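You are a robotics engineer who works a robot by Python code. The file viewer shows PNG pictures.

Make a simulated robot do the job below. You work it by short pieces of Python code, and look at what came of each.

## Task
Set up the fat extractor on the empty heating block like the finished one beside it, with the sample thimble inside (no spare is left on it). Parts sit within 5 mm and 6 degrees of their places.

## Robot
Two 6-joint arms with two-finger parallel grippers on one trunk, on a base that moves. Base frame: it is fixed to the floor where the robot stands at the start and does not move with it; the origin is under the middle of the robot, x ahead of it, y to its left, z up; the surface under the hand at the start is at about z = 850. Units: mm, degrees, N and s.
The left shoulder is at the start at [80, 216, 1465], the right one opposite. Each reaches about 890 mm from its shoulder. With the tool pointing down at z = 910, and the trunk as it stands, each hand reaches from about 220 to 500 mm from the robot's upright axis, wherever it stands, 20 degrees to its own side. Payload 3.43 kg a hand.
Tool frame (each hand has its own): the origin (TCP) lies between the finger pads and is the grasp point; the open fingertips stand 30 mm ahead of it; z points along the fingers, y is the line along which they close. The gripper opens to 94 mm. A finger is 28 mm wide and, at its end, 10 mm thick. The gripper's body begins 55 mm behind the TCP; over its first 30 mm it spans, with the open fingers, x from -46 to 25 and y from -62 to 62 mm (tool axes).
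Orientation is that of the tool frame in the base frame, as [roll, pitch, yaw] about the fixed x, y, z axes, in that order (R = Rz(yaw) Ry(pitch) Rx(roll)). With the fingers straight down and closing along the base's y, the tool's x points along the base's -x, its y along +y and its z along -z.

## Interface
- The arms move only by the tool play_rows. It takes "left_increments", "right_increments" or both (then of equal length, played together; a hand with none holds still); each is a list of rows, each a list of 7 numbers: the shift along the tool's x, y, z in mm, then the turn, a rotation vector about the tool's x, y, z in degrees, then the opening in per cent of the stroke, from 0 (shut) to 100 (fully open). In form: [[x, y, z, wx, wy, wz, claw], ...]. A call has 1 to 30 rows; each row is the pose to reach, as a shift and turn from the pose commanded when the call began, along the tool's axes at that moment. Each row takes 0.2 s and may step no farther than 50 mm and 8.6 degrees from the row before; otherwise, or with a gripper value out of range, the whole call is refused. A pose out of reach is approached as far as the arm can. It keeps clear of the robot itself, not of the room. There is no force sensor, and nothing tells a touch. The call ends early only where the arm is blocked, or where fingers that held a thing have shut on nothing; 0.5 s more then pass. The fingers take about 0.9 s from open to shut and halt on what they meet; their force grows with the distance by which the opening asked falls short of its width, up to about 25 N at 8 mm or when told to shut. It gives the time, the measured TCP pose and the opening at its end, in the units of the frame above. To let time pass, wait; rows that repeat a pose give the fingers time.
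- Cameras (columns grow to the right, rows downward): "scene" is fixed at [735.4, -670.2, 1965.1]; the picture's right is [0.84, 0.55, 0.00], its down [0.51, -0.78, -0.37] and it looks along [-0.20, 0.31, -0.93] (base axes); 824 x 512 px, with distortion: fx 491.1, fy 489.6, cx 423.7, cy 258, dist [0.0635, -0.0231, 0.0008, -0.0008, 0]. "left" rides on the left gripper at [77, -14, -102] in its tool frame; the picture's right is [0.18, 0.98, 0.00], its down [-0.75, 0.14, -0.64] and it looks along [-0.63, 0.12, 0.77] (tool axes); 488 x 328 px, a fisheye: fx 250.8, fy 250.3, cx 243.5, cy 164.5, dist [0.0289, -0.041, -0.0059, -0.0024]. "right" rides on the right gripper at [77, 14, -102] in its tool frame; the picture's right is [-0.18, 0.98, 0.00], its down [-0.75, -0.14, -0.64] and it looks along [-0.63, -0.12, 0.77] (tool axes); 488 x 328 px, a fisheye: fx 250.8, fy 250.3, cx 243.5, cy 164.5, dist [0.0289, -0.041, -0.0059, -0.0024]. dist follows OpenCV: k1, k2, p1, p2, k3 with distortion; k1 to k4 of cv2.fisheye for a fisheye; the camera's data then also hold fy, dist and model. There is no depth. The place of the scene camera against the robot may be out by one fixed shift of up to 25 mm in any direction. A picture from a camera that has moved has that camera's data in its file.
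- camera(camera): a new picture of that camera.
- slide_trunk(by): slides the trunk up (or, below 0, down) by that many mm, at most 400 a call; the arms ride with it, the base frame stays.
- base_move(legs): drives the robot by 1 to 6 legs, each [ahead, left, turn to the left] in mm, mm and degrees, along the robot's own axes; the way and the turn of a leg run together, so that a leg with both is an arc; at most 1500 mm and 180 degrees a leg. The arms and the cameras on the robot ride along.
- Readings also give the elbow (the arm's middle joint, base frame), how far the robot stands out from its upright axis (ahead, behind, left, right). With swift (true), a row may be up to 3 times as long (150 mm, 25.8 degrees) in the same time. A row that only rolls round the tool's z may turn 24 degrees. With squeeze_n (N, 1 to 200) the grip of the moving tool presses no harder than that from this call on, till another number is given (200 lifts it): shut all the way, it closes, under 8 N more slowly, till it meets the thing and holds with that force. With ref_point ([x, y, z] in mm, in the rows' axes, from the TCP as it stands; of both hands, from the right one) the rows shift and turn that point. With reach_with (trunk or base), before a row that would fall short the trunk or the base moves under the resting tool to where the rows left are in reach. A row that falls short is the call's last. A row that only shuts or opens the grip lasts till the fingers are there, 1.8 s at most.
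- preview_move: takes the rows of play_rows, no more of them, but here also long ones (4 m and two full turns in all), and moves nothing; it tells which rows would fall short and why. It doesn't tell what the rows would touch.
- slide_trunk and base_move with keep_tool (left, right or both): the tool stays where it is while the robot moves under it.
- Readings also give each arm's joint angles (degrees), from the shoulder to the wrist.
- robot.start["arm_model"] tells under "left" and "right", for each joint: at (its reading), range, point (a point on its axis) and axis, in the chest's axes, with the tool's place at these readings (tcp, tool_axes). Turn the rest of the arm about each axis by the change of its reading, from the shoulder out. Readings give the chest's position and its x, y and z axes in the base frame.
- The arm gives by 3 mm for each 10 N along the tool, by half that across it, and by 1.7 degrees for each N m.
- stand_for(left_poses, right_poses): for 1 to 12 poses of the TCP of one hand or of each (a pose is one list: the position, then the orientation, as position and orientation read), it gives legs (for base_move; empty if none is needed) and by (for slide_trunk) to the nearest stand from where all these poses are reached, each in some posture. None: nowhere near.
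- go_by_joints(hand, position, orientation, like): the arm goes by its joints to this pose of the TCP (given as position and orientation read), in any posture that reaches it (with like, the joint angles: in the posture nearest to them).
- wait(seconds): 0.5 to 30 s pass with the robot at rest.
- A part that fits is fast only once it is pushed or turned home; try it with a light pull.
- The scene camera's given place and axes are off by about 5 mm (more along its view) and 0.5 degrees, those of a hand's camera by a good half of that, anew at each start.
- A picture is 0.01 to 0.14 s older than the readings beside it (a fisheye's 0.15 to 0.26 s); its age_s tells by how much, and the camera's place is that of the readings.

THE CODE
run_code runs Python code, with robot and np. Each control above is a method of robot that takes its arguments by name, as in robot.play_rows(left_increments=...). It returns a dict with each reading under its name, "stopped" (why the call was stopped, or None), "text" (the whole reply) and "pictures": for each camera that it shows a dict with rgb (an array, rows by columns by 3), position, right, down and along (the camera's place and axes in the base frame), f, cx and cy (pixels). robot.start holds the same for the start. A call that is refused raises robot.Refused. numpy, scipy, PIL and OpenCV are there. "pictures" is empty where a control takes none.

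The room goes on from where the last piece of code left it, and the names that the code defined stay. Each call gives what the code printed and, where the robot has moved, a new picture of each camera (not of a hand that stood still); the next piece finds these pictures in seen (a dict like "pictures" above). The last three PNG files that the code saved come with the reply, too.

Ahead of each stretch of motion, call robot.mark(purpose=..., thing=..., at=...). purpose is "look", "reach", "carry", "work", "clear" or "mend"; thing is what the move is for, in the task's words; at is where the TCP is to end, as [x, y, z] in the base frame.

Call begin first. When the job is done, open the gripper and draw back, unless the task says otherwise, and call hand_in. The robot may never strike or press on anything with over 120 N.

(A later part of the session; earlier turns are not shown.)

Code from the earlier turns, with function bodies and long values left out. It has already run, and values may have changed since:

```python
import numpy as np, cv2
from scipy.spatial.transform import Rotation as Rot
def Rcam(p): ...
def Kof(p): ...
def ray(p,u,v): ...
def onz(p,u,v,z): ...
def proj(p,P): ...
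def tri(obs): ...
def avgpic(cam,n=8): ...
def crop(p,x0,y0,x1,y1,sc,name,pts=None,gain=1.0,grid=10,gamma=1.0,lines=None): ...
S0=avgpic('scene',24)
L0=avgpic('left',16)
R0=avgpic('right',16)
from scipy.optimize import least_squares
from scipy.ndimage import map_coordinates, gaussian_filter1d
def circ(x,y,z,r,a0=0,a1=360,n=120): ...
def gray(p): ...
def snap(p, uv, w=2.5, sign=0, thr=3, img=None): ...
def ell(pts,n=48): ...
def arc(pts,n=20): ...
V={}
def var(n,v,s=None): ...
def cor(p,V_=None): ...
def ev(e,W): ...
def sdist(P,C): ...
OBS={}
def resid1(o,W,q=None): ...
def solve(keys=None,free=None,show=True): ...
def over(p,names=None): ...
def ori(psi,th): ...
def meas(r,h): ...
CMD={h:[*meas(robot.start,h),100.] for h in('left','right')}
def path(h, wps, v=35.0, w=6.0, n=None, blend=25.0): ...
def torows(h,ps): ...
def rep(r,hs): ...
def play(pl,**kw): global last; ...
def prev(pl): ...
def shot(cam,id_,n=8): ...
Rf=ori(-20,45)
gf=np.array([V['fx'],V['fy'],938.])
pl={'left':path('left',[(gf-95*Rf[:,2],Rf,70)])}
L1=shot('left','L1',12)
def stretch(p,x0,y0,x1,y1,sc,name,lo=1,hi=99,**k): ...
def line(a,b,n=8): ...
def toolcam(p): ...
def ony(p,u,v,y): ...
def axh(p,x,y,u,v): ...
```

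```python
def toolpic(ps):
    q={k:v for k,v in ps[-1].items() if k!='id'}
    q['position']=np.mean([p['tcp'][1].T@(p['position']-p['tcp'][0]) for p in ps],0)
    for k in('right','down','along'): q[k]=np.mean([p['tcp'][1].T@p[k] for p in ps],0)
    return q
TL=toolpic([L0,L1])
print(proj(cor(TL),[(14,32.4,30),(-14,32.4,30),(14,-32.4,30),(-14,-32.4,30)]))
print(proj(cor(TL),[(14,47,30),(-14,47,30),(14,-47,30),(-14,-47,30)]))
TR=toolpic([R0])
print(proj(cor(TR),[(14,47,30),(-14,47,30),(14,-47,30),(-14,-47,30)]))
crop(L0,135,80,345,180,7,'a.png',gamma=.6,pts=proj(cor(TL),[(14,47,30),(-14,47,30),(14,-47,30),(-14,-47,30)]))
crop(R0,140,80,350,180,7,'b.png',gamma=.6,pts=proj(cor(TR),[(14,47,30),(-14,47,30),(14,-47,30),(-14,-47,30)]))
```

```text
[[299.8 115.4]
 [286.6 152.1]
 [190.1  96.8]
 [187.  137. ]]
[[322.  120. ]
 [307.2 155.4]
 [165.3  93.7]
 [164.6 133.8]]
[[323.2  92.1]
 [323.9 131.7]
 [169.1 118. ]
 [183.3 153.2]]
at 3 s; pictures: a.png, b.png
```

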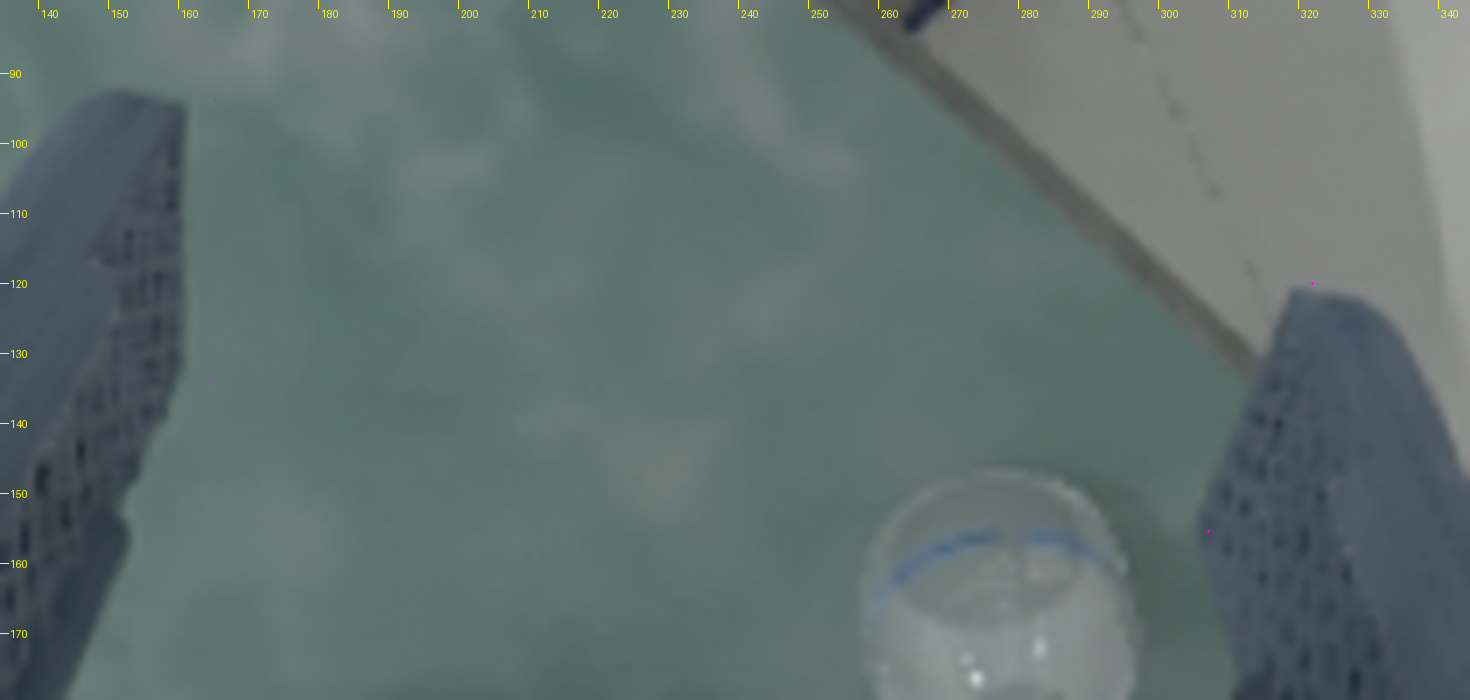

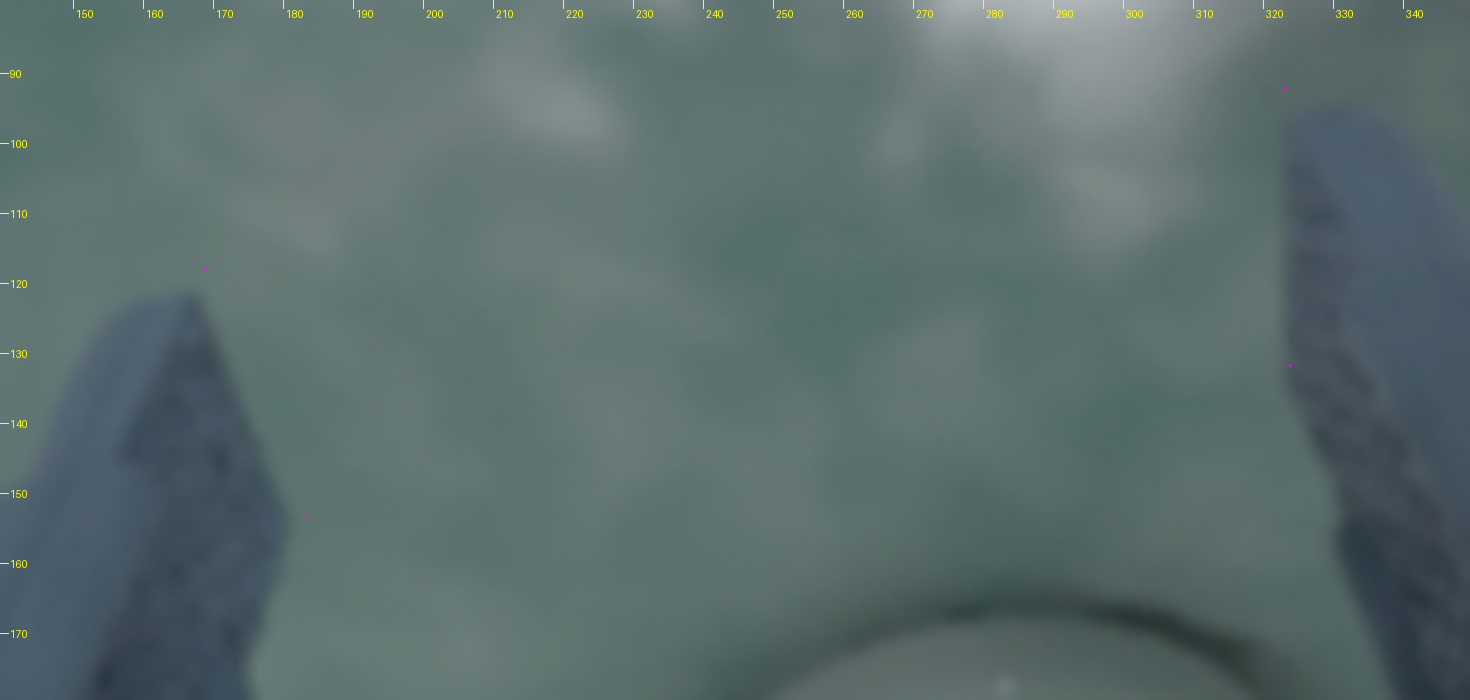

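```python
var('hw',13.3,.7);var('tipz',30,1);var('go',0,.5)
for k,(e,uv) in dict(a=('hw,32.4+go,tipz',(297.7,116.2)),b=('-hw,32.4+go,tipz',(285.0,150.5)),c=('hw,-32.4-go,tipz',(185.2,97)),d=('hw,47+go,tipz',(319.3,120.6)),e=('-hw,47+go,tipz',(305.3,153.8)),f=('hw,-47-go,tipz',(161.1,94)),g=('-hw,-47-go,tipz',(160.7,132))).items(): OBS['TL'+k]=('pt',TL,e,np.array(uv),.8)
for k,(e,uv) in dict(d=('hw,47+go,tipz',(322.6,96)),e=('-hw,47+go,tipz',(323.2,133.5)),f=('hw,-47-go,tipz',(168,121)),g=('-hw,-47-go,tipz',(180.8,154))).items(): OBS['TR'+k]=('pt',TR,e,np.array(uv),1.)
solve()
gf=np.array([V['fx'],V['fy'],V['fz']-13])-12*Rf[:,2]; print(gf)
```

```text
scene_t0=8.59±5.3, scene_r0=0.04±0.3, scene_t1=15.57±5.5, scene_r1=-0.17±0.3, scene_t2=0.57±3.6, scene_r2=-0.07±0.1, left_t0=2.62±0.5, left_r0=-0.16±0.1, left_t1=-0.40±0.6, left_r1=0.19±0.2, left_t2=-0.15±1.0, left_r2=-0.08±0.1, right_t0=-0.34±0.7, right_r0=-0.02±0.2, right_t1=-1.35±0.8, right_r1=-0.02±0.2, right_t2=-2.52±1.1, right_r2=-0.03±0.2, bx=580.71±1.0, by=-439.57±1.1, bz=897.52±0.9, br=66.27±0.2, bri=35.77±0.5, fx=702.18±1.1, fy=-0.83±0.6, fz=952.07±0.8, fr=16.34±0.1, gx=847.61±1.3, gy=-91.53±0.9, Ax=368.13±2.0, Ay=-904.70±3.3, Bx=561.75±1.5, By=-586.31±1.7, rz=852.72±2.4, tx=429.80±1.8, ty=-882.41±2.9, tz=933.53±3.0, ex=476.69±1.7, ey=-804.74±2.3, ez=1015.97±2.5, dx=523.44±1.6, dy=-727.82±2.1, dz=909.56±2.6, bfz=869.00±2.4, bfr=33.48±2.2, z0=851.65±1.0, L1_t0=-0.20±0.5, L1_r0=-0.01±0.1, L1_t1=-0.14±0.5, L1_r1=0.06±0.1, L1_t2=-0.42±0.5, L1_r2=-0.02±0.1, fsz=926.14±0.8, flz=878.84±0.9, flr=32.32±0.2, fri=12.00±300.0, L0_t0=0.14±0.5, L0_r0=0.05±0.1, L0_t1=0.22±0.5, L0_r1=-0.06±0.1, L0_t2=0.12±0.5, L0_r2=0.00±0.1, R0_t0=0.04±0.5, R0_r0=-0.00±0.1, R0_t1=-0.06±0.5, R0_r1=-0.03±0.1, R0_t2=0.16±0.5, R0_r2=-0.02±0.1, hw=13.21±0.2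, tipz=29.65±0.9, go=0.56±0.3
{'S0 bt': 0.2, 'L0 bt': 0.2, 'L0 bb': 0.2, 'L0 bi': 0.2, 'L0 bf': 0.2, 'R0 bt': 0.3, 'R0 bb': 0.2, 'S0 ft': 0.4, 'L0 ft': 0.5, 'S0 gt': 0.2, 'S0 gb': 0.1, 'L0 gb': 0.3, 'L0 gt': 0.3, 'scene0 A': 0.1, 'right0 A': 0.3, 'scene0 B': 0.1, 'right0 B': 0.2, 'scene0 t': 0.1, 'right0 t': 0.2, 'scene0 e': 0.1, 'right0 e': 0.2, 'scene0 d': 0.1, 'right0 d': 0.1, 'L1 ft': 0.5, 'L1 fs': 0.4, 'L0 fs': 0.5, 'L1 fsil': 0.4, 'L1 fl': 0.4, 'L0 fl': 0.3, 'L1 gt': 0.3, 'L1 gb': 0.3, 'TLa': 0.6, 'TLb': 0.1, 'TLc': 0.4, 'TLd': 0.2, 'TLe': 0.3, 'TLf': 0.2, 'TLg': 0.1, 'TRd': 0.3, 'TRe': 0.6, 'TRf': 0.3, 'TRg': 0.4}
[694.2   2.1 947.6]
at 3 s; pictures: none, as the robot has not moved
```

```python
OFF={'left':np.array([1.,.8,-1.6]),'right':np.zeros(3)}
robot.mark(purpose='reach',thing='flask',at=gf.tolist())
ps=path('left',[(gf-OFF['left'],Rf,52)],v=22)
ps.append((ps[-1][0],ps[-1][1],0.))
r=play({'left':ps},squeeze_n=18)
L2=shot('left','L2',12)
crop(L2,120,0,360,220,5,'a.png',gamma=.7,pts=np.r_[proj(cor(L2),circ(V['fx'],V['fy'],V['fz'],V['fr'],n=40)),proj(cor(L2),circ(V['fx'],V['fy'],V['flz'],V['flr'],n=40))])
```

```text
stopped: None t 5.5 chest [0.3, 0.6, 1464.9]
left pos [694.7   4.2 947.3] meas-cmd [ 1.5  2.9 -1.9] rot [-0.13, 0.05, -0.04] grip 34.6 q [-18.7, 25.8, 0.0, 59.6, 1.5, -40.4, -1.9]
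L2 cam in tool [  78.1  -16.7 -100. ] [-33.33, -27.54, 75.86]
at 6 s; pictures: scene, left, a.png
```

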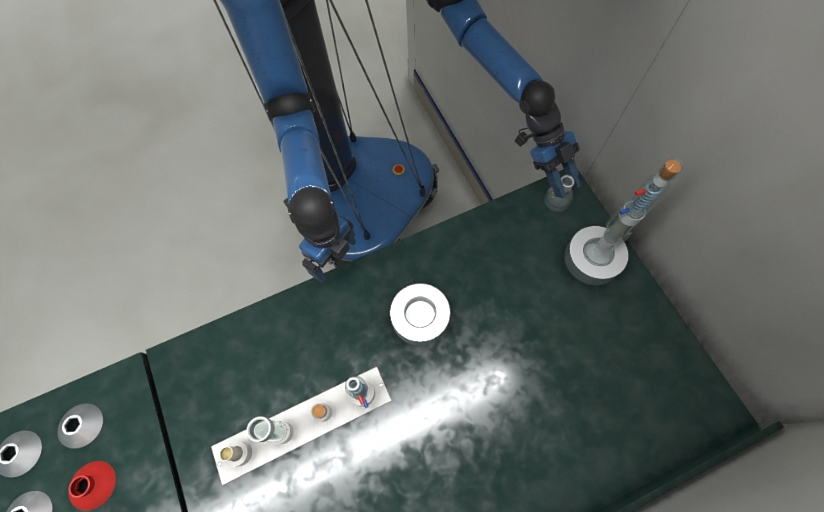

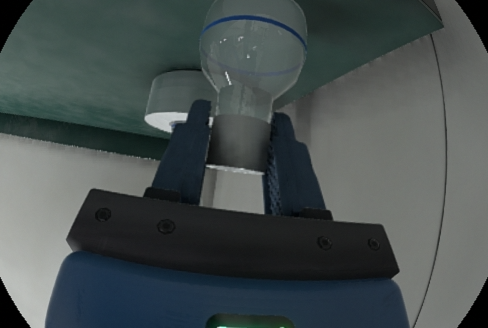

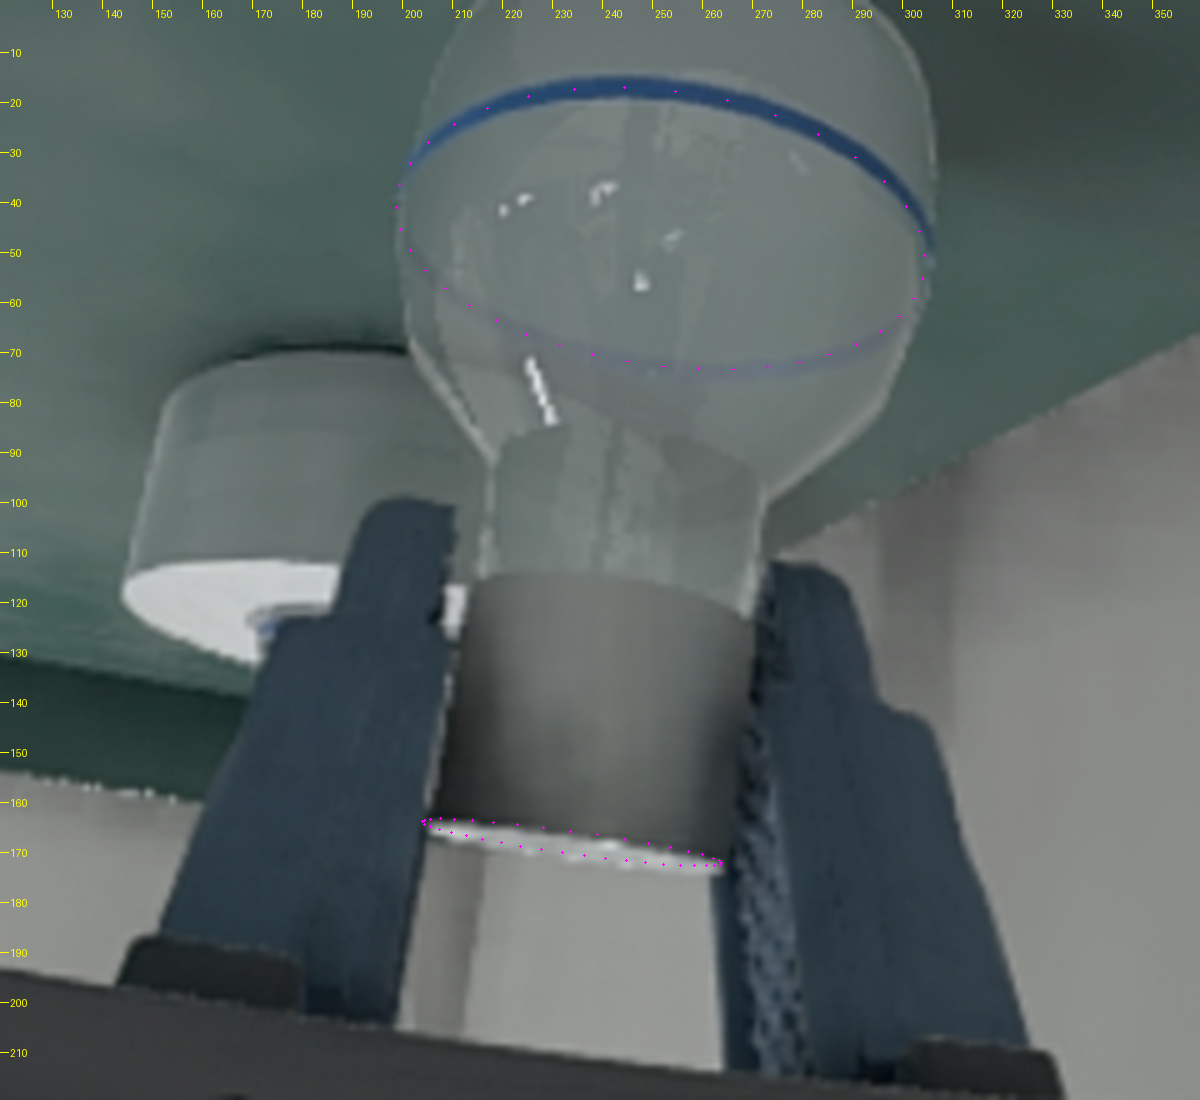

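```python
q=cor(S0)
e1,e2=onz(q,147,350,851),onz(q,573.5,164.2,851); ang=np.degrees(np.arctan2(*(e2-e1)[[1,0]]))-90; print('table heading',ang)
A=np.array([V['Ax'],V['Ay']]);B=np.array([V['Bx'],V['By']]);print('rack heading',np.degrees(np.arctan2(*(B-A)[[1,0]]))-90)
Rz=lambda a:Rot.from_euler('z',a,degrees=True).as_matrix()
RT=Rz(ang); T=lambda p:RT.T@np.array(p,float)
cpos=2*np.array([V['dx'],V['dy']])-np.array([V['ex'],V['ey']]); print('cond',cpos,axh(S0,*cpos,352.5,383.3))
for n,p in dict(e1=e1,e2=e2,block=(V['bx'],V['by'],0),ext=(V['ex'],V['ey'],0),th=(V['tx'],V['ty'],0),cond=(*cpos,0),fin=(V['gx'],V['gy'],0),fl=(V['fx'],V['fy'],0),w1=onz(q,437,185,100),w2=onz(q,345,262,100),w3=onz(q,400,240,150),wall=onz(q,413,85,0),wall2=onz(q,485,205,0)).items(): print(n,T(p))
AM=robot.start['arm_model']
def fk(h,qd,allp=False):
    m=AM[h]; R=np.eye(3); t=np.zeros(3); P=[]
    for i in range(7):
        P.append(R@np.array(m['point'][i])+t)
        if i==2: continue
        Ri=Rot.from_rotvec(np.radians(qd[i]-m['at'][i])*np.array(m['axis'][i])).as_matrix(); c=np.array(m['point'][i]); t=t+R@(c-Ri@c); R=R@Ri
    o=(R@np.array(m['tcp'])+t,R@np.array(m['tool_axes']).T)
    return (*o,np.array(P)) if allp else o
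print(fk('left',last['left_joint angles'])[0]+last['chest position'],last['left_position'])
def ik(h,p,R,chest,head,q0=None):
    pc=Rz(head).T@(np.array(p)-chest); Rc=Rz(head).T@R; idx=[0,1,3,4,5,6]
    x0=np.array([0,20,80,0,-60,0.]) if q0 is None else np.array(q0)[idx]
    def f(x):
        qd=np.zeros(7);qd[idx]=x;a,b=fk(h,qd);return np.r_[a-pc,200*Rot.from_matrix(b@Rc.T).as_rotvec()]
    r=least_squares(f,x0); qd=np.zeros(7);qd[idx]=r.x; return qd,round(float(np.linalg.norm(r.fun)),1)
bxy=[V['bx'],V['by']]
for st,hz in(((140,-90),1465),((140,-90),1420)):
    ch=RT@np.array([*st,hz]); print('stance',st,ch)
    for n,h,p,ps_,th in[('flask','left',(*bxy,970),-20,45),('ext pick','right',(V['ex'],V['ey'],1010),48,45),('ext place','right',(*bxy,1160),-42,45),('th pick','right',(V['tx'],V['ty'],935),-15,45),('th place','right',(*bxy,1220),15,45),('co pick','right',(*cpos,990),48,45),('co place','right',(*bxy,1280),-42,45),('co pick','right',(*cpos,990),48,30),('co place','right',(*bxy,1280),-42,30),('dr pick','right',(V['dx'],V['dy'],905),0,45),('dr place','right',(*bxy,1310),20,45)]:
        print(n,th,*ik(h,p,ori(ang+ps_,th),ch,ang))
```

```text
table heading -31.07735363922197
rack heading -31.30350204972197
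cond [ 570.2 -650.9] (np.float64(1012.75), np.float64(0.6))
e1 [ 527.6 -653.5  851. ]
e2 [527.6 460.7 851. ]
block [724.3 -76.7   0. ]
ext [ 823.7 -443.2    0. ]
th [ 823.6 -533.9    0. ]
cond [ 824.3 -263.1    0. ]
fin [773.2 359.1   0. ]
fl [601.8 361.8   0. ]
w1 [ 45.3 321.5 100. ]
w2 [ 204.3 -172.5  100. ]
w3 [233.2  61.8 150. ]
wall [-564.3  492.     0. ]
wall2 [179.7 497.2   0. ]
[694.3   4.7 947.9] [694.7, 4.2, 947.3]
stance (140, -90) [  73.4 -149.3 1465. ]
flask 45 [-22.5   6.7   0.   90.9  -2.3 -52.6   3.2] 0.0
ext pick 45 [ 25.8  36.7   0.   52.4  44.  -78.  -79. ] 0.0
ext place 45 [ -39.4   31.5    0.    89.   -46.5 -105.5   62.1] 0.0
th pick 45 [ 22.4  25.7   0.   57.4   8.4 -38.6 -11.8] 0.0
th place 45 [-27.7  23.3   0.  116.3  -9.  -95.2   8.2] 0.0
co pick 45 [  7.3  26.1   0.   66.7  38.7 -68.5 -62. ] 0.0
co place 45 [ -39.4   41.7    0.    95.1  -51.2 -116.3   49.1] 0.0
co pick 30 [ 10.4  23.6   0.   63.   57.4 -61.2 -76.1] 0.0
co place 30 [ -43.    37.1    0.    94.7  -63.9 -106.1   50.6] 0.0
dr pick 45 [  5.9  19.1   0.   62.2   7.  -36.6  -9.9] 0.0
dr place 45 [ -25.9   34.4    0.   119.2   -4.4 -108.7    2.8] 0.0
stance (140, -90) [  73.4 -149.3 1420. ]
flask 45 [-22.5   7.3   0.   98.2  -2.1 -60.6   2.8] 0.0
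ext pick 45 [ 25.8  36.1   0.   61.5  43.1 -84.2 -73.1] 0.0
ext place 45 [ -39.4   34.8    0.    92.1  -48.  -109.9   57.2] 0.0
th pick 45 [ 22.4  24.3   0.   67.8   7.1 -47.6 -10. ] 0.0
th place 45 [ -27.7   28.6    0.   118.    -9.1 -102.2    7.1] 0.0
co pick 45 [  7.3  26.1   0.   74.8  37.1 -74.9 -56.8] 0.0
co place 45 [ -39.4   46.5    0.    95.5  -53.4 -119.5   44.4] 0.0
co pick 30 [ 10.4  22.8   0.   72.5  53.8 -66.1 -68.2] 0.0
co place 30 [ -43.    41.5    0.    96.1  -65.5 -108.6   45.2] 0.0
dr pick 45 [  5.9  17.4   0.   72.8   5.9 -45.5  -8.3] 0.0
dr place 45 [ -25.9   40.8    0.   118.9   -4.6 -114.8    2.3] 0.0
at 6 s; pictures: none, as the robot has not moved
```

```python
rel_f=np.array([V['fx'],V['fy'],V['z0']])-CMD['left'][0]   # flask bottom from commanded TCP
p0=CMD['left'][0].copy()
robot.mark(purpose='carry',thing='flask',at=[V['bx']-5,V['by']+7,969.])
r=play({'left':path('left',[(p0+[0,0,45],None,0),(np.array([590,13,937])-rel_f,None,0)],v=22)})
L3=shot('left','L3',8)
crop(np.hstack([L2['rgb'][:,150:350],L3['rgb'][:,150:350]]),0,0,400,220,3,'a.png',gamma=.7,grid=20)
```

```text
stopped: None t 8.0 chest [0.2, 0.6, 1464.9]
left pos [ 583.7   16.5 1032.7] meas-cmd [ 2.7  1.4 -1.8] rot [-0.07, 0.02, 0.03] grip 34.6 q [-22.1, 7.5, 0.0, 101.3, -1.6, -63.8, 2.3]
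L3 cam in tool [  77.   -15.2 -101.7] [-33.23, -27.69, 75.86]
at 8 s; pictures: scene, left, a.png
```

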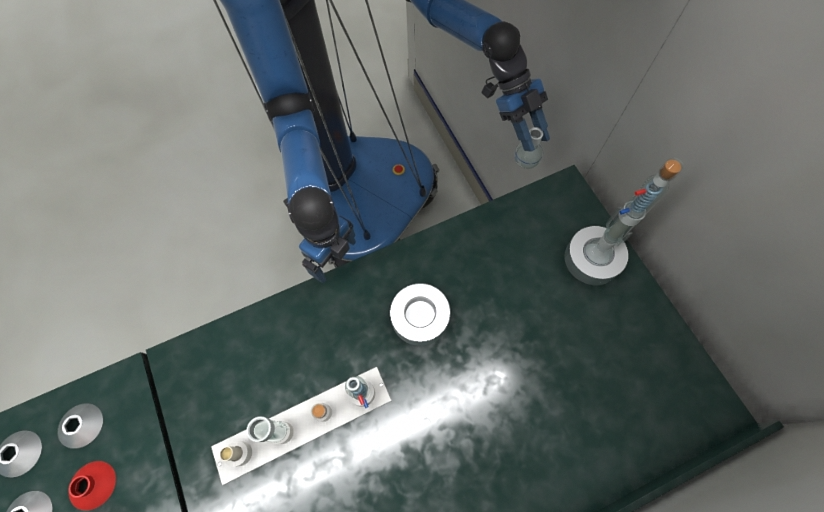

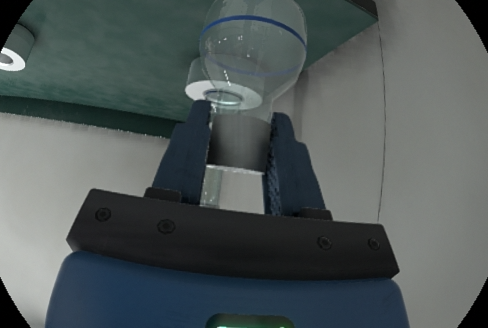

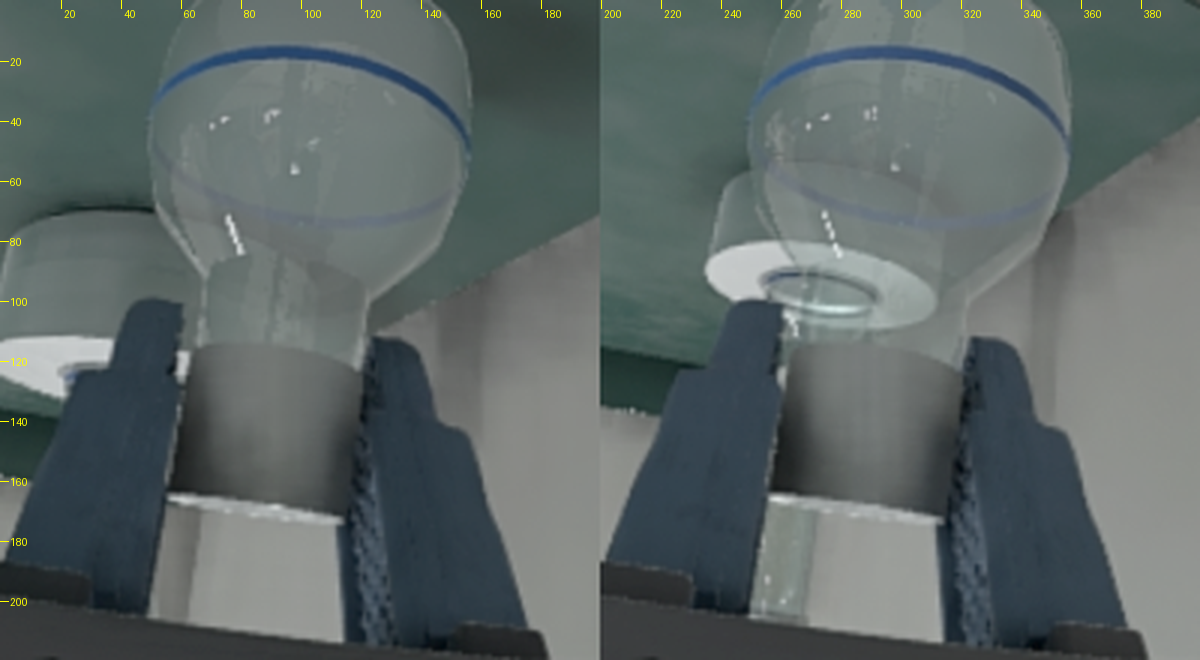

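```python
th=np.radians(ang); Vm=np.array([[np.sin(th),-(1-np.cos(th))],[1-np.cos(th),np.sin(th)]])/th
d=(RT@np.array([132,-90,0]))[:2]; al=np.linalg.solve(Vm,d); print(d,al)
before=last
robot.mark(purpose='carry',thing='flask',at=[V['bx']-5,V['by']+7,969.])
r=robot.base_move(legs=[[float(al[0]),float(al[1]),float(ang)]]); print(r['text'])
def chest(r):
    a=np.array(r['chest axes']); return np.array(r['chest position']),np.degrees(np.arctan2(a[0,1],a[0,0]))
c0,h0=chest(before);c1,h1=chest(r);dR=Rz(h1-h0)
for h in CMD:
    CMD[h][0]=dR@(CMD[h][0]-c0)+c1; CMD[h][1]=dR@CMD[h][1]; OFF[h]=dR@OFF[h]
rel_f=dR@rel_f; last=r; rep(r,CMD)
print('flask bottom at',CMD['left'][0]+rel_f)
L4=shot('left','L4',8);R1=shot('right','R1',12);S2=shot('scene','S2',12)
crop(L4,0,0,488,230,3,'a.png',gamma=.8,grid=20,pts=np.r_[proj(cor(L4),circ(V['bx'],V['by'],V['bz'],V['br'],n=60)),proj(cor(L4),circ(V['gx'],V['gy'],V['bz'],V['br'],n=60))])
crop(R1,0,0,488,328,3,'b.png',gamma=.8,grid=20)
```

```text
[  66.6 -145.2] [ 104.3 -123.6]
time: 10.5
left_position: [571.8, -432.6, 1033.2]
left_orientation: [-180.0, 45.1, 129.1]
left_grip_width: 34.6
left_joint angles: [-22.1, 7.5, 0.0, 101.4, -1.6, -63.8, 2.3]
left_elbow: [294.4, -70.3, 1108.8]
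right_position: [147.9, -730.0, 997.9]
right_orientation: [179.9, -0.1, 149.1]
right_grip_width: 94.0
right_joint angles: [39.5, 6.1, 0.0, 108.1, 0.0, -114.2, -39.5]
right_elbow: [48.5, -442.7, 1110.1]
trunk travel left (down, up): [-796.0, 44.0]
robot x, y, heading: [66.8, -145.7, -30.9]
stands out: [622.0, 406.0, 323.0, 520.0]
chest position: [63.7, -147.1, 1464.8]
chest axes: [[0.8574, -0.5147, -0.0005], [0.5147, 0.8574, 0.0008], [0.0001, -0.001, 1.0]]
stopped: None t 10.5 chest [63.7, -147.1, 1464.8]
left pos [ 571.8 -432.6 1033.2] meas-cmd [ 2.6  1.  -1.2] rot [-0.08, -0.06, 0.08] grip 34.6 q [-22.1, 7.5, 0.0, 101.4, -1.6, -63.8, 2.3]
right pos [ 147.9 -730.   997.9] meas-cmd [ 0.4  0.4 -1. ] rot [0.14, 0.03, 0.08] grip 94.0 q [39.5, 6.1, 0.0, 108.1, 0.0, -114.2, -39.5]
flask bottom at [ 575.8 -440.   936.9]
L4 cam in tool [  77.5  -14.7 -100. ] [-33.12, -27.54, 75.88]
R1 cam in tool [  76.1   14.7 -103.2] [-28.89, -35.04, 96.11]
at 11 s; pictures: scene, right, left, a.png, b.png
```

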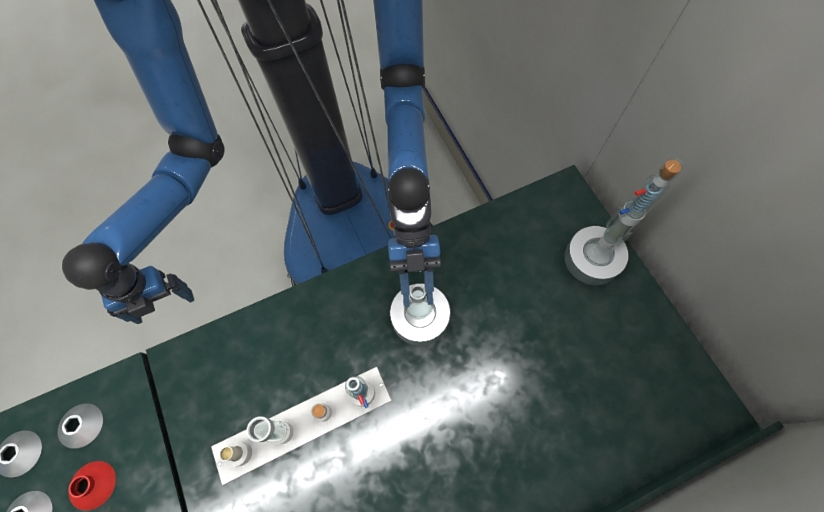

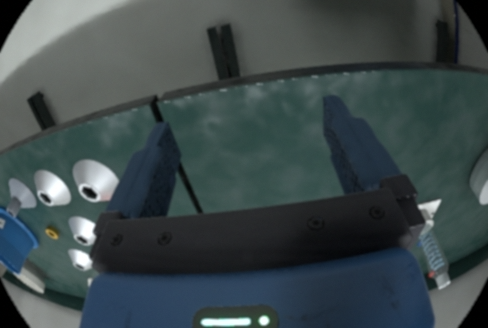

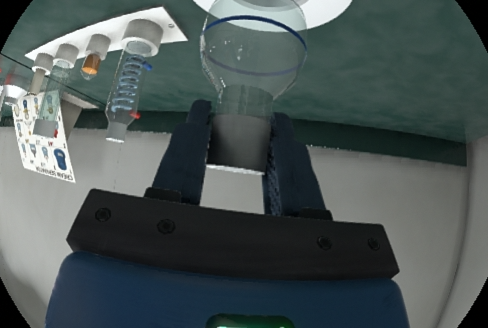

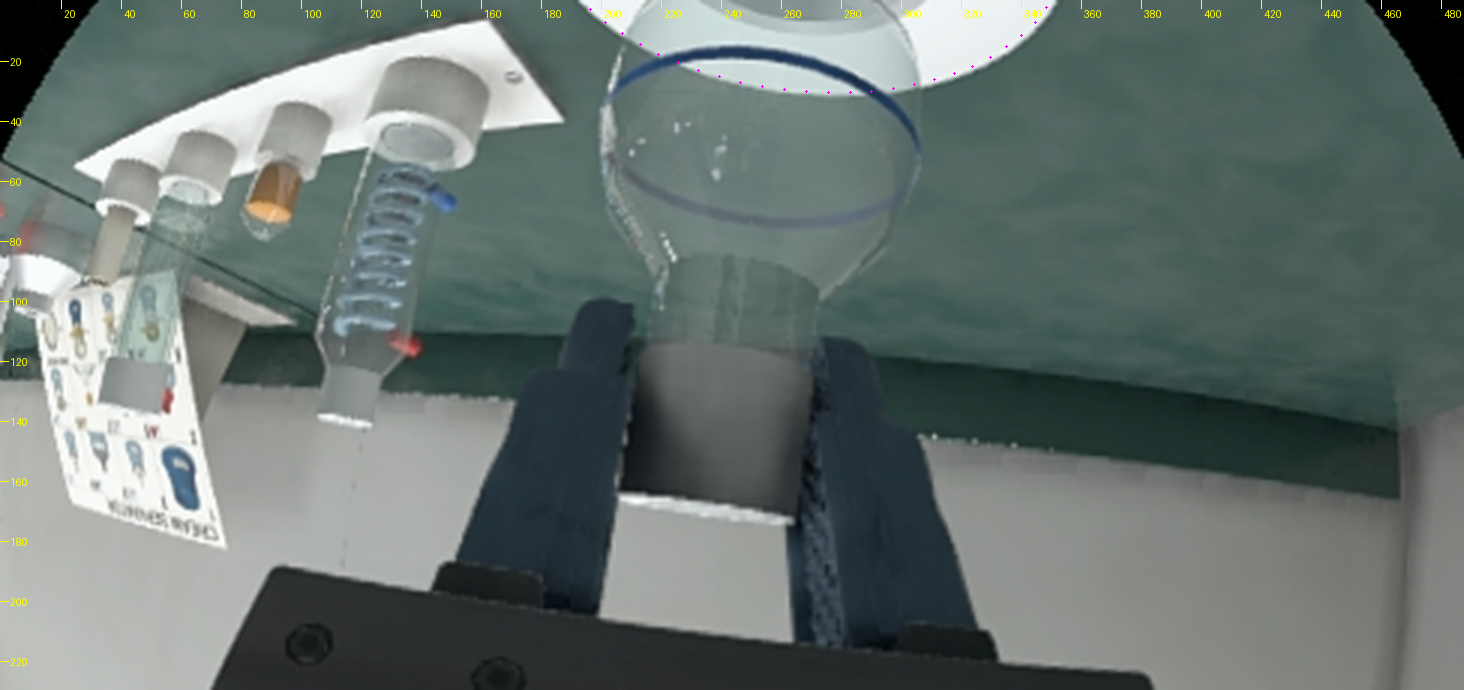

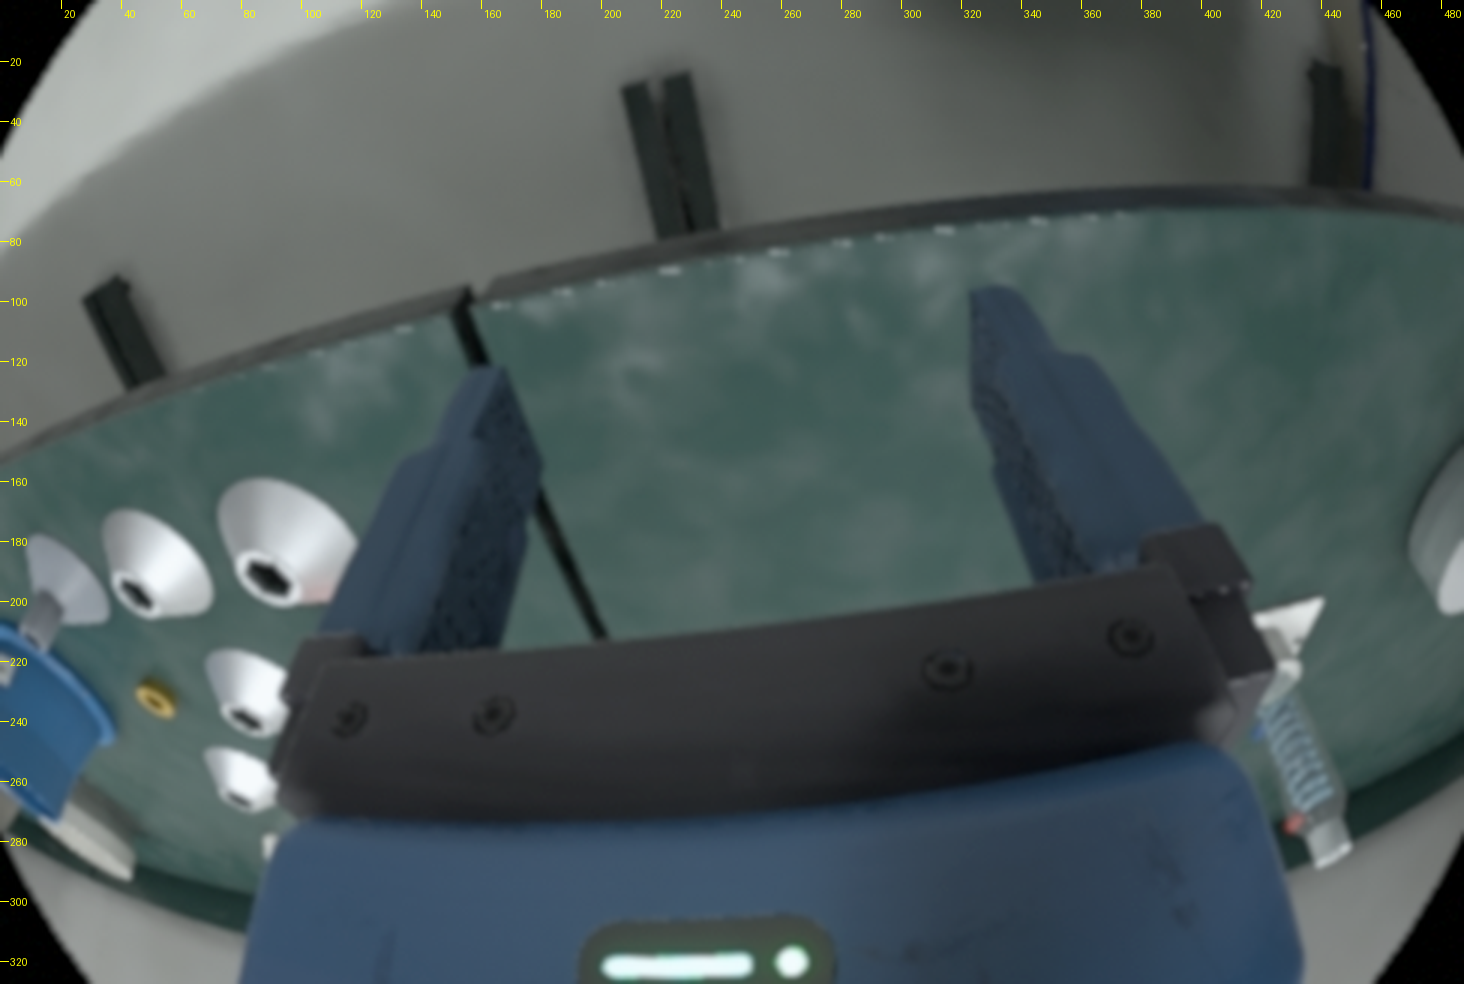

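```python
L4['rgb']=avgpic('left',24)['rgb']
crop(L4,20,25,115,145,11,'a.png',grid=5,gamma=.9)
crop(L4,95,0,195,150,9,'b.png',grid=5,gamma=.9)
fb=CMD['left'][0]+rel_f
crop(S2,385,275,455,345,14,'c.png',grid=5,pts=np.r_[proj(cor(S2),circ(fb[0],fb[1],fb[2]+100.4,16.3,n=30)),proj(cor(S2),circ(fb[0],fb[1],fb[2]+27,32.3,n=40))])
```

```text
at 11 s; pictures: a.png, b.png, c.png
```

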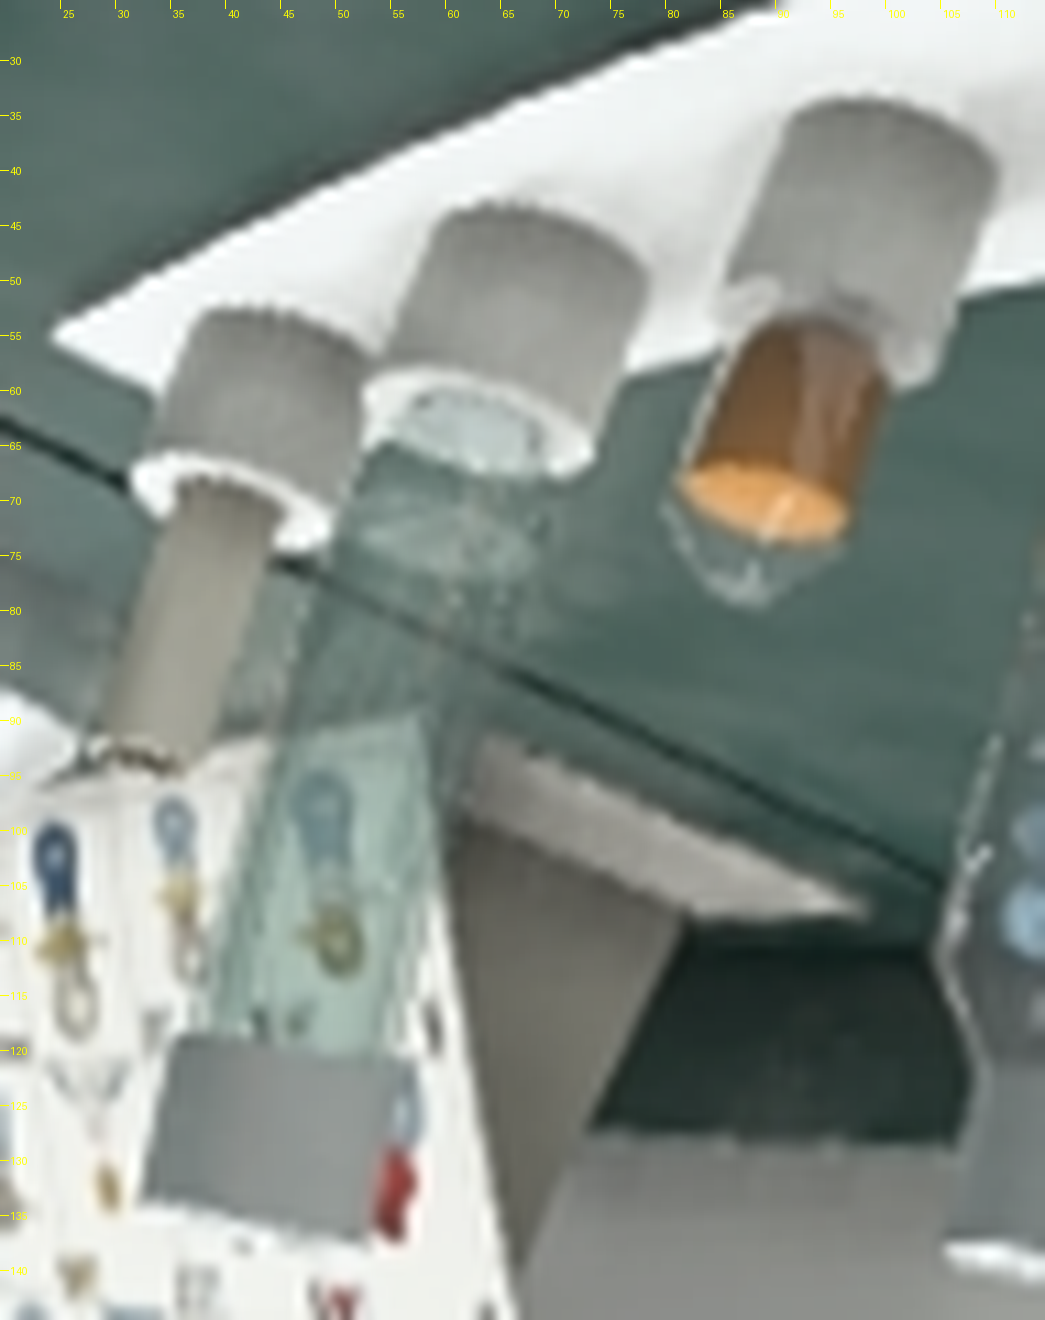

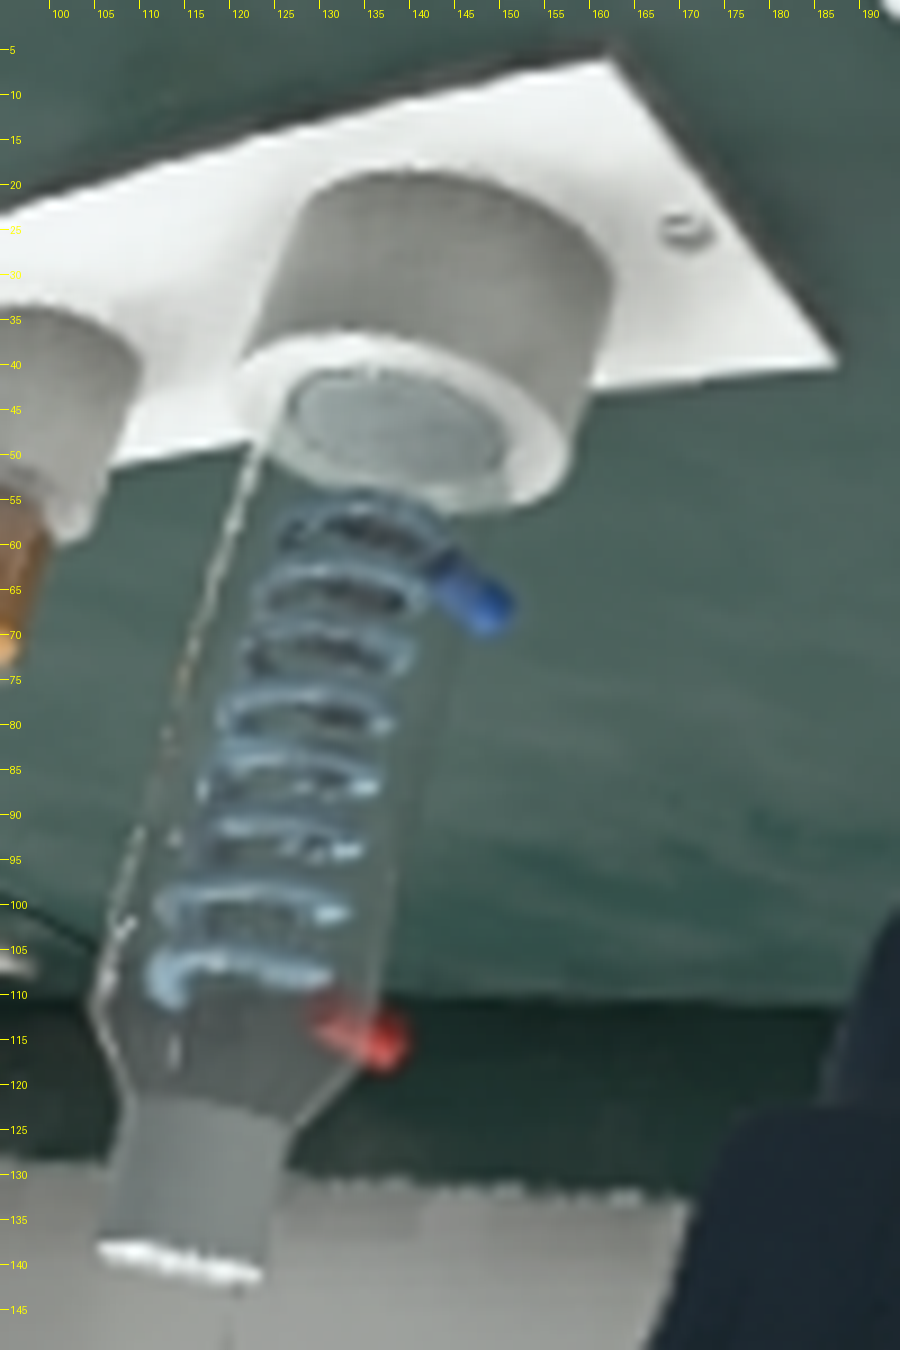

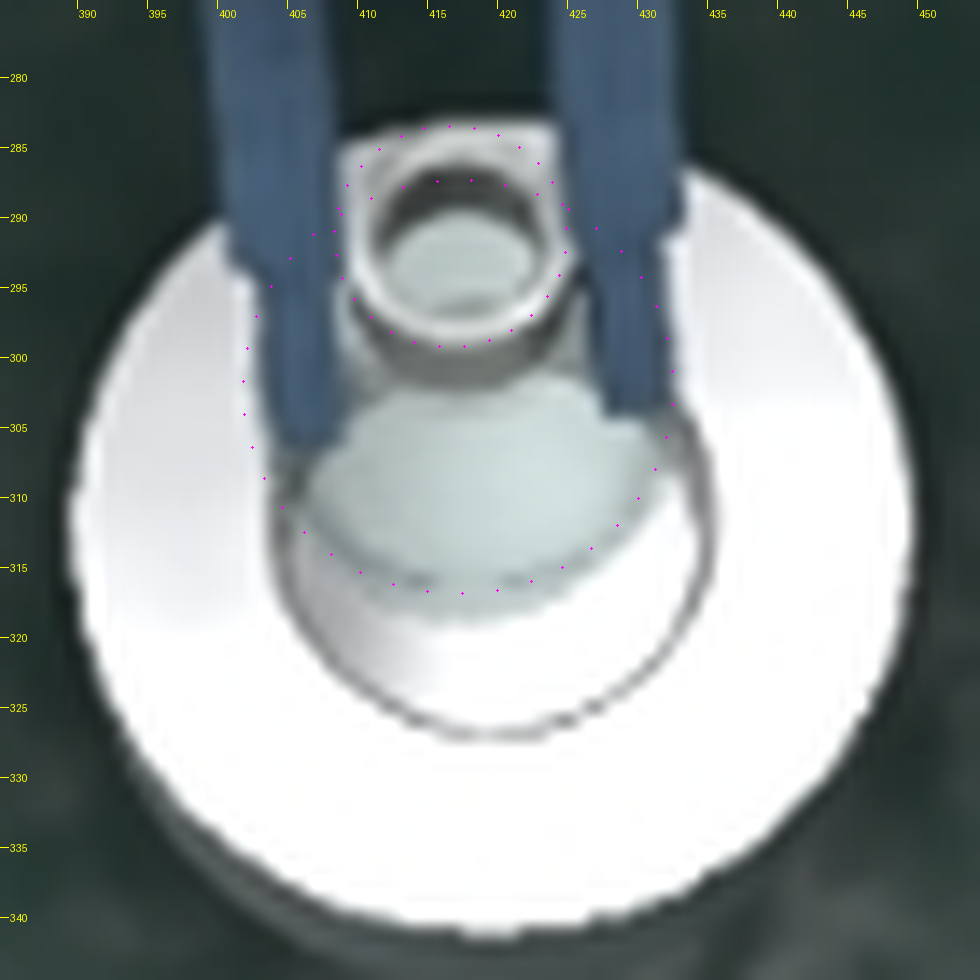

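```python
for n,v in dict(Cx=630,Cy=-628,Dx=436,Dy=-946,cx=570,cy=-651,cz=1013,cr=13,er=23,hx=fb[0],hy=fb[1],hz=fb[2]+100.4).items(): var(n,v)
def P(k,p,e,uv,s=.4): OBS[k]=('pt',p,e,np.array(uv,float),s)
def C(k,p,e,uv,s=.4): OBS[k]=('circ',p,e,np.array(uv,float),s)
def SIL(k,p,e,uv,s=.4): OBS[k]=('sil',p,e,np.array(uv,float),s)
P('L4A',L4,'Ax,Ay,rz',(24,55));P('L4B',L4,'Bx,By,rz',(162.3,6));P('L4C',L4,'Cx,Cy,rz',(188,40));P('S0C',S0,'Cx,Cy,rz',(391,400.2))
P('R1B',R1,'Bx,By,rz',(441.5,198.5),1)
P('L4t',L4,'tx,ty,tz',(32.6,93.3),.6);P('L4e',L4,'ex,ey,ez',(42.6,136.3),.5);P('L4d',L4,'dx,dy,dz',(88.8,70.3));P('L4c',L4,'cx,cy,cz',(114.4,139.7));P('S0c',S0,'cx,cy,cz',(352.5,383.3),.3);P('R1c',R1,'cx,cy,cz',(444,284.8),1)
def auto(p,c,a0=0,a1=360,n=30,**k): return snap(p,proj(cor(p),circ(*ev(c,dict(V)),a0,a1,n)),**k)
e=auto(L4,'bx,by,bz,br',-125,25,40,sign=-1,thr=10);e=e[(e[:,1]>2)&(abs(e[:,0]-225)>6)&(abs(e[:,0]-289)>6)];C('L4bt',L4,'bx,by,bz,br',e,.3)
C('S2h',S2,'hx,hy,hz,fr',auto(S2,'hx,hy,hz,fr',-115,0,14,sign=-1,w=1.2),.3)
C('S2hi',S2,'hx,hy,hz-2,fri',snap(S2,arc([(411,292),(413,287.5),(417,286),(421.5,287.7),(423.2,292)],12),sign=1,w=1),.4)
def ridge(p,uv,w=3,img=None):
    g=p['rgb'].astype(float); g=g[...,2]-g[...,1] if img is None else img; uv=np.array(uv); t=np.gradient(uv,axis=0); n=np.c_[t[:,1],-t[:,0]]; n/=np.linalg.norm(n,axis=1)[:,None]; s=np.arange(-w-2,w+2.01,.1); o=[]
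    for q_,m in zip(uv,n):
        pr=gaussian_filter1d(map_coordinates(g,[q_[1]+s*m[1],q_[0]+s*m[0]],order=1,mode='nearest'),12); i=pr[20:-20].argmax()+20
        if 20<i<len(s)-21:o.append(q_+s[i]*m)
    return np.array(o)
c='hx,hy,hz-fz+flz,flr'
C('L4hl',L4,c,np.r_[ridge(L4,proj(cor(L4),circ(*ev(c,dict(V)),70,200,16))),ridge(L4,proj(cor(L4),circ(*ev(c,dict(V)),-80,10,10)))],.4)
c='fx,fy,flz,flr'
C('L2fl',L2,c,np.r_[ridge(L2,proj(cor(L2),circ(*ev(c,dict(V)),100,230,16))),ridge(L2,proj(cor(L2),circ(*ev(c,dict(V)),-50,40,10)))],.8)
C('L2gt',L2,'gx,gy,bz,br',snap(L2,arc([(168,131),(152,124),(144.3,118),(155,113.2),(170,111.7),(184,112.2)]),sign=-1,w=1.5))
V.pop('__builtins__',None)
solve()
for n,uv in dict(sockbot=(118,123.3),shoulder=(120.3,113.3),rack=(139,46)).items(): print('cond',n,axh(L4,V['cx'],V['cy'],*uv))
for n,uv in dict(sockbot=(45.5,120.5),floor=(60,73.5),rack=(63,63)).items(): print('ext',n,axh(L4,V['ex'],V['ey'],*uv))
for n,uv in dict(top=(86.7,78.5),obot=(93,57),rack=(94.5,54.5)).items(): print('dry',n,axh(L4,V['dx'],V['dy'],*uv))
print('red tip',tri([(cor(L4),137.5,115.5),(cor(S0),362,403.5)]),'blue tip',tri([(cor(L4),149,67.5),(cor(S0),366,406.8)]))
```

```text
scene_t0=9.51±3.3, scene_r0=0.11±0.2, scene_t1=16.43±4.5, scene_r1=-0.22±0.2, scene_t2=1.73±2.7, scene_r2=-0.16±0.1, left_t0=2.66±0.4, left_r0=-0.12±0.1, left_t1=-0.28±0.6, left_r1=0.19±0.1, left_t2=-0.34±0.8, left_r2=-0.15±0.1, right_t0=-0.29±0.6, right_r0=-0.08±0.2, right_t1=-1.46±0.8, right_r1=-0.02±0.2, right_t2=-2.44±1.0, right_r2=-0.09±0.1, bx=580.64±0.8, by=-439.20±0.7, bz=898.15±0.7, br=66.26±0.2, bri=35.75±0.5, fx=701.34±1.0, fy=-0.60±0.5, fz=952.47±0.7, fr=16.28±0.1, gx=846.41±1.2, gy=-91.22±0.7, Ax=370.13±1.6, Ay=-904.04±2.5, Bx=562.42±1.0, By=-585.73±1.3, rz=853.56±1.1, tx=430.77±1.4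, ty=-881.74±2.2, tz=933.55±1.5, ex=477.88±1.2, ey=-804.14±1.7, ez=1016.21±1.2, dx=523.82±1.1, dy=-727.15±1.7, dz=910.42±1.1, bfz=869.70±2.3, bfr=33.42±2.2, z0=852.42±0.8, L1_t0=-0.34±0.5, L1_r0=-0.00±0.1, L1_t1=-0.01±0.4, L1_r1=0.02±0.1, L1_t2=-0.33±0.4, L1_r2=-0.04±0.1, fsz=926.60±0.7, flz=879.50±0.8, flr=32.33±0.2, fri=11.52±0.3, L0_t0=0.09±0.4, L0_r0=0.07±0.1, L0_t1=0.41±0.5, L0_r1=-0.04±0.1, L0_t2=0.25±0.5, L0_r2=0.02±0.1, R0_t0=0.16±0.5, R0_r0=0.00±0.1, R0_t1=-0.01±0.5, R0_r1=-0.05±0.1, R0_t2=0.22±0.5, R0_r2=0.01±0.1, hw=13.22±0.2, tipz=29.67±0.9, go=0.60±0.3, L2_t0=0.21±0.4, L2_r0=-0.02±0.1, L2_t1=-0.30±0.4, L2_r1=0.01±0.1, L2_t2=0.01±0.4, L2_r2=0.09±0.1, L3_t0=-0.00±0.5, L3_r0=0.00±0.1, L3_t1=-0.00±0.5, L3_r1=0.00±0.1, L3_t2=-0.00±0.5, L3_r2=-0.00±0.1, L4_t0=-0.16±0.5, L4_r0=0.02±0.1, L4_t1=0.01±0.5, L4_r1=0.04±0.1, L4_t2=-0.26±0.5, L4_r2=-0.10±0.1, R1_t0=-0.00±0.5, R1_r0=-0.01±0.1, R1_t1=-0.07±0.5, R1_r1=0.01±0.1, R1_t2=-0.02±0.5, R1_r2=-0.02±0.1, Cx=630.97±1.1, Cy=-627.35±1.4, Dx=436.00±300.0, Dy=-946.00±300.0, cx=570.53±1.0, cy=-649.27±1.2, cz=1012.71±0.9, cr=13.00±300.0, er=23.00±300.0, hx=576.89±0.8, hy=-438.96±0.8, hz=1037.98±0.8
{'S0 bt': 0.2, 'L0 bt': 0.2, 'L0 bb': 0.2, 'L0 bi': 0.2, 'L0 bf': 0.2, 'R0 bt': 0.3, 'R0 bb': 0.2, 'S0 ft': 0.4, 'L0 ft': 0.5, 'S0 gt': 0.2, 'S0 gb': 0.2, 'L0 gb': 0.2, 'L0 gt': 0.3, 'scene0 A': 0.4, 'right0 A': 0.6, 'scene0 B': 0.3, 'right0 B': 0.2, 'scene0 t': 0.1, 'right0 t': 0.1, 'scene0 e': 0.3, 'right0 e': 0.1, 'scene0 d': 0.2, 'right0 d': 0.2, 'L1 ft': 0.5, 'L1 fs': 0.4, 'L0 fs': 0.5, 'L1 fsil': 0.3, 'L1 fl': 0.4, 'L0 fl': 0.3, 'L1 gt': 0.3, 'L1 gb': 0.2, 'TLa': 0.5, 'TLb': 0.2, 'TLc': 0.5, 'TLd': 0.1, 'TLe': 0.3, 'TLf': 0.2, 'TLg': 0.1, 'TRd': 0.3, 'TRe': 0.6, 'TRf': 0.3, 'TRg': 0.2, 'L4A': 0.8, 'L4B': 0.2, 'L4C': 0.3, 'S0C':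 0.2, 'R1B': 0.4, 'L4t': 0.1, 'L4e': 0.3, 'L4d': 0.1, 'L4c': 0.3, 'S0c': 0.3, 'R1c': 0.1, 'L4bt': 0.3, 'S2h': 0.3, 'S2hi': 0.5, 'L4hl': 0.2, 'L2fl': 0.3, 'L2gt': 0.4}
cond sockbot (np.float64(992.0), np.float64(0.1))
cond shoulder (np.float64(979.0), np.float64(0.2))
cond rack (np.float64(882.5), np.float64(0.1))
ext sockbot (np.float64(989.25), np.float64(0.3))
ext floor (np.float64(904.0), np.float64(0.7))
ext rack (np.float64(884.0), np.float64(0.1))
dry top (np.float64(923.75), np.float64(0.4))
dry obot (np.float64(887.75), np.float64(0.4))
dry rack (np.float64(883.0), np.float64(0.1))
red tip (array([ 601. , -668.2,  971.3]), [0.3, 0.3]) blue tip (array([ 600.5, -668.3,  898.4]), [0.3, 0.3])
at 11 s; pictures: none, as the robot has not moved
```

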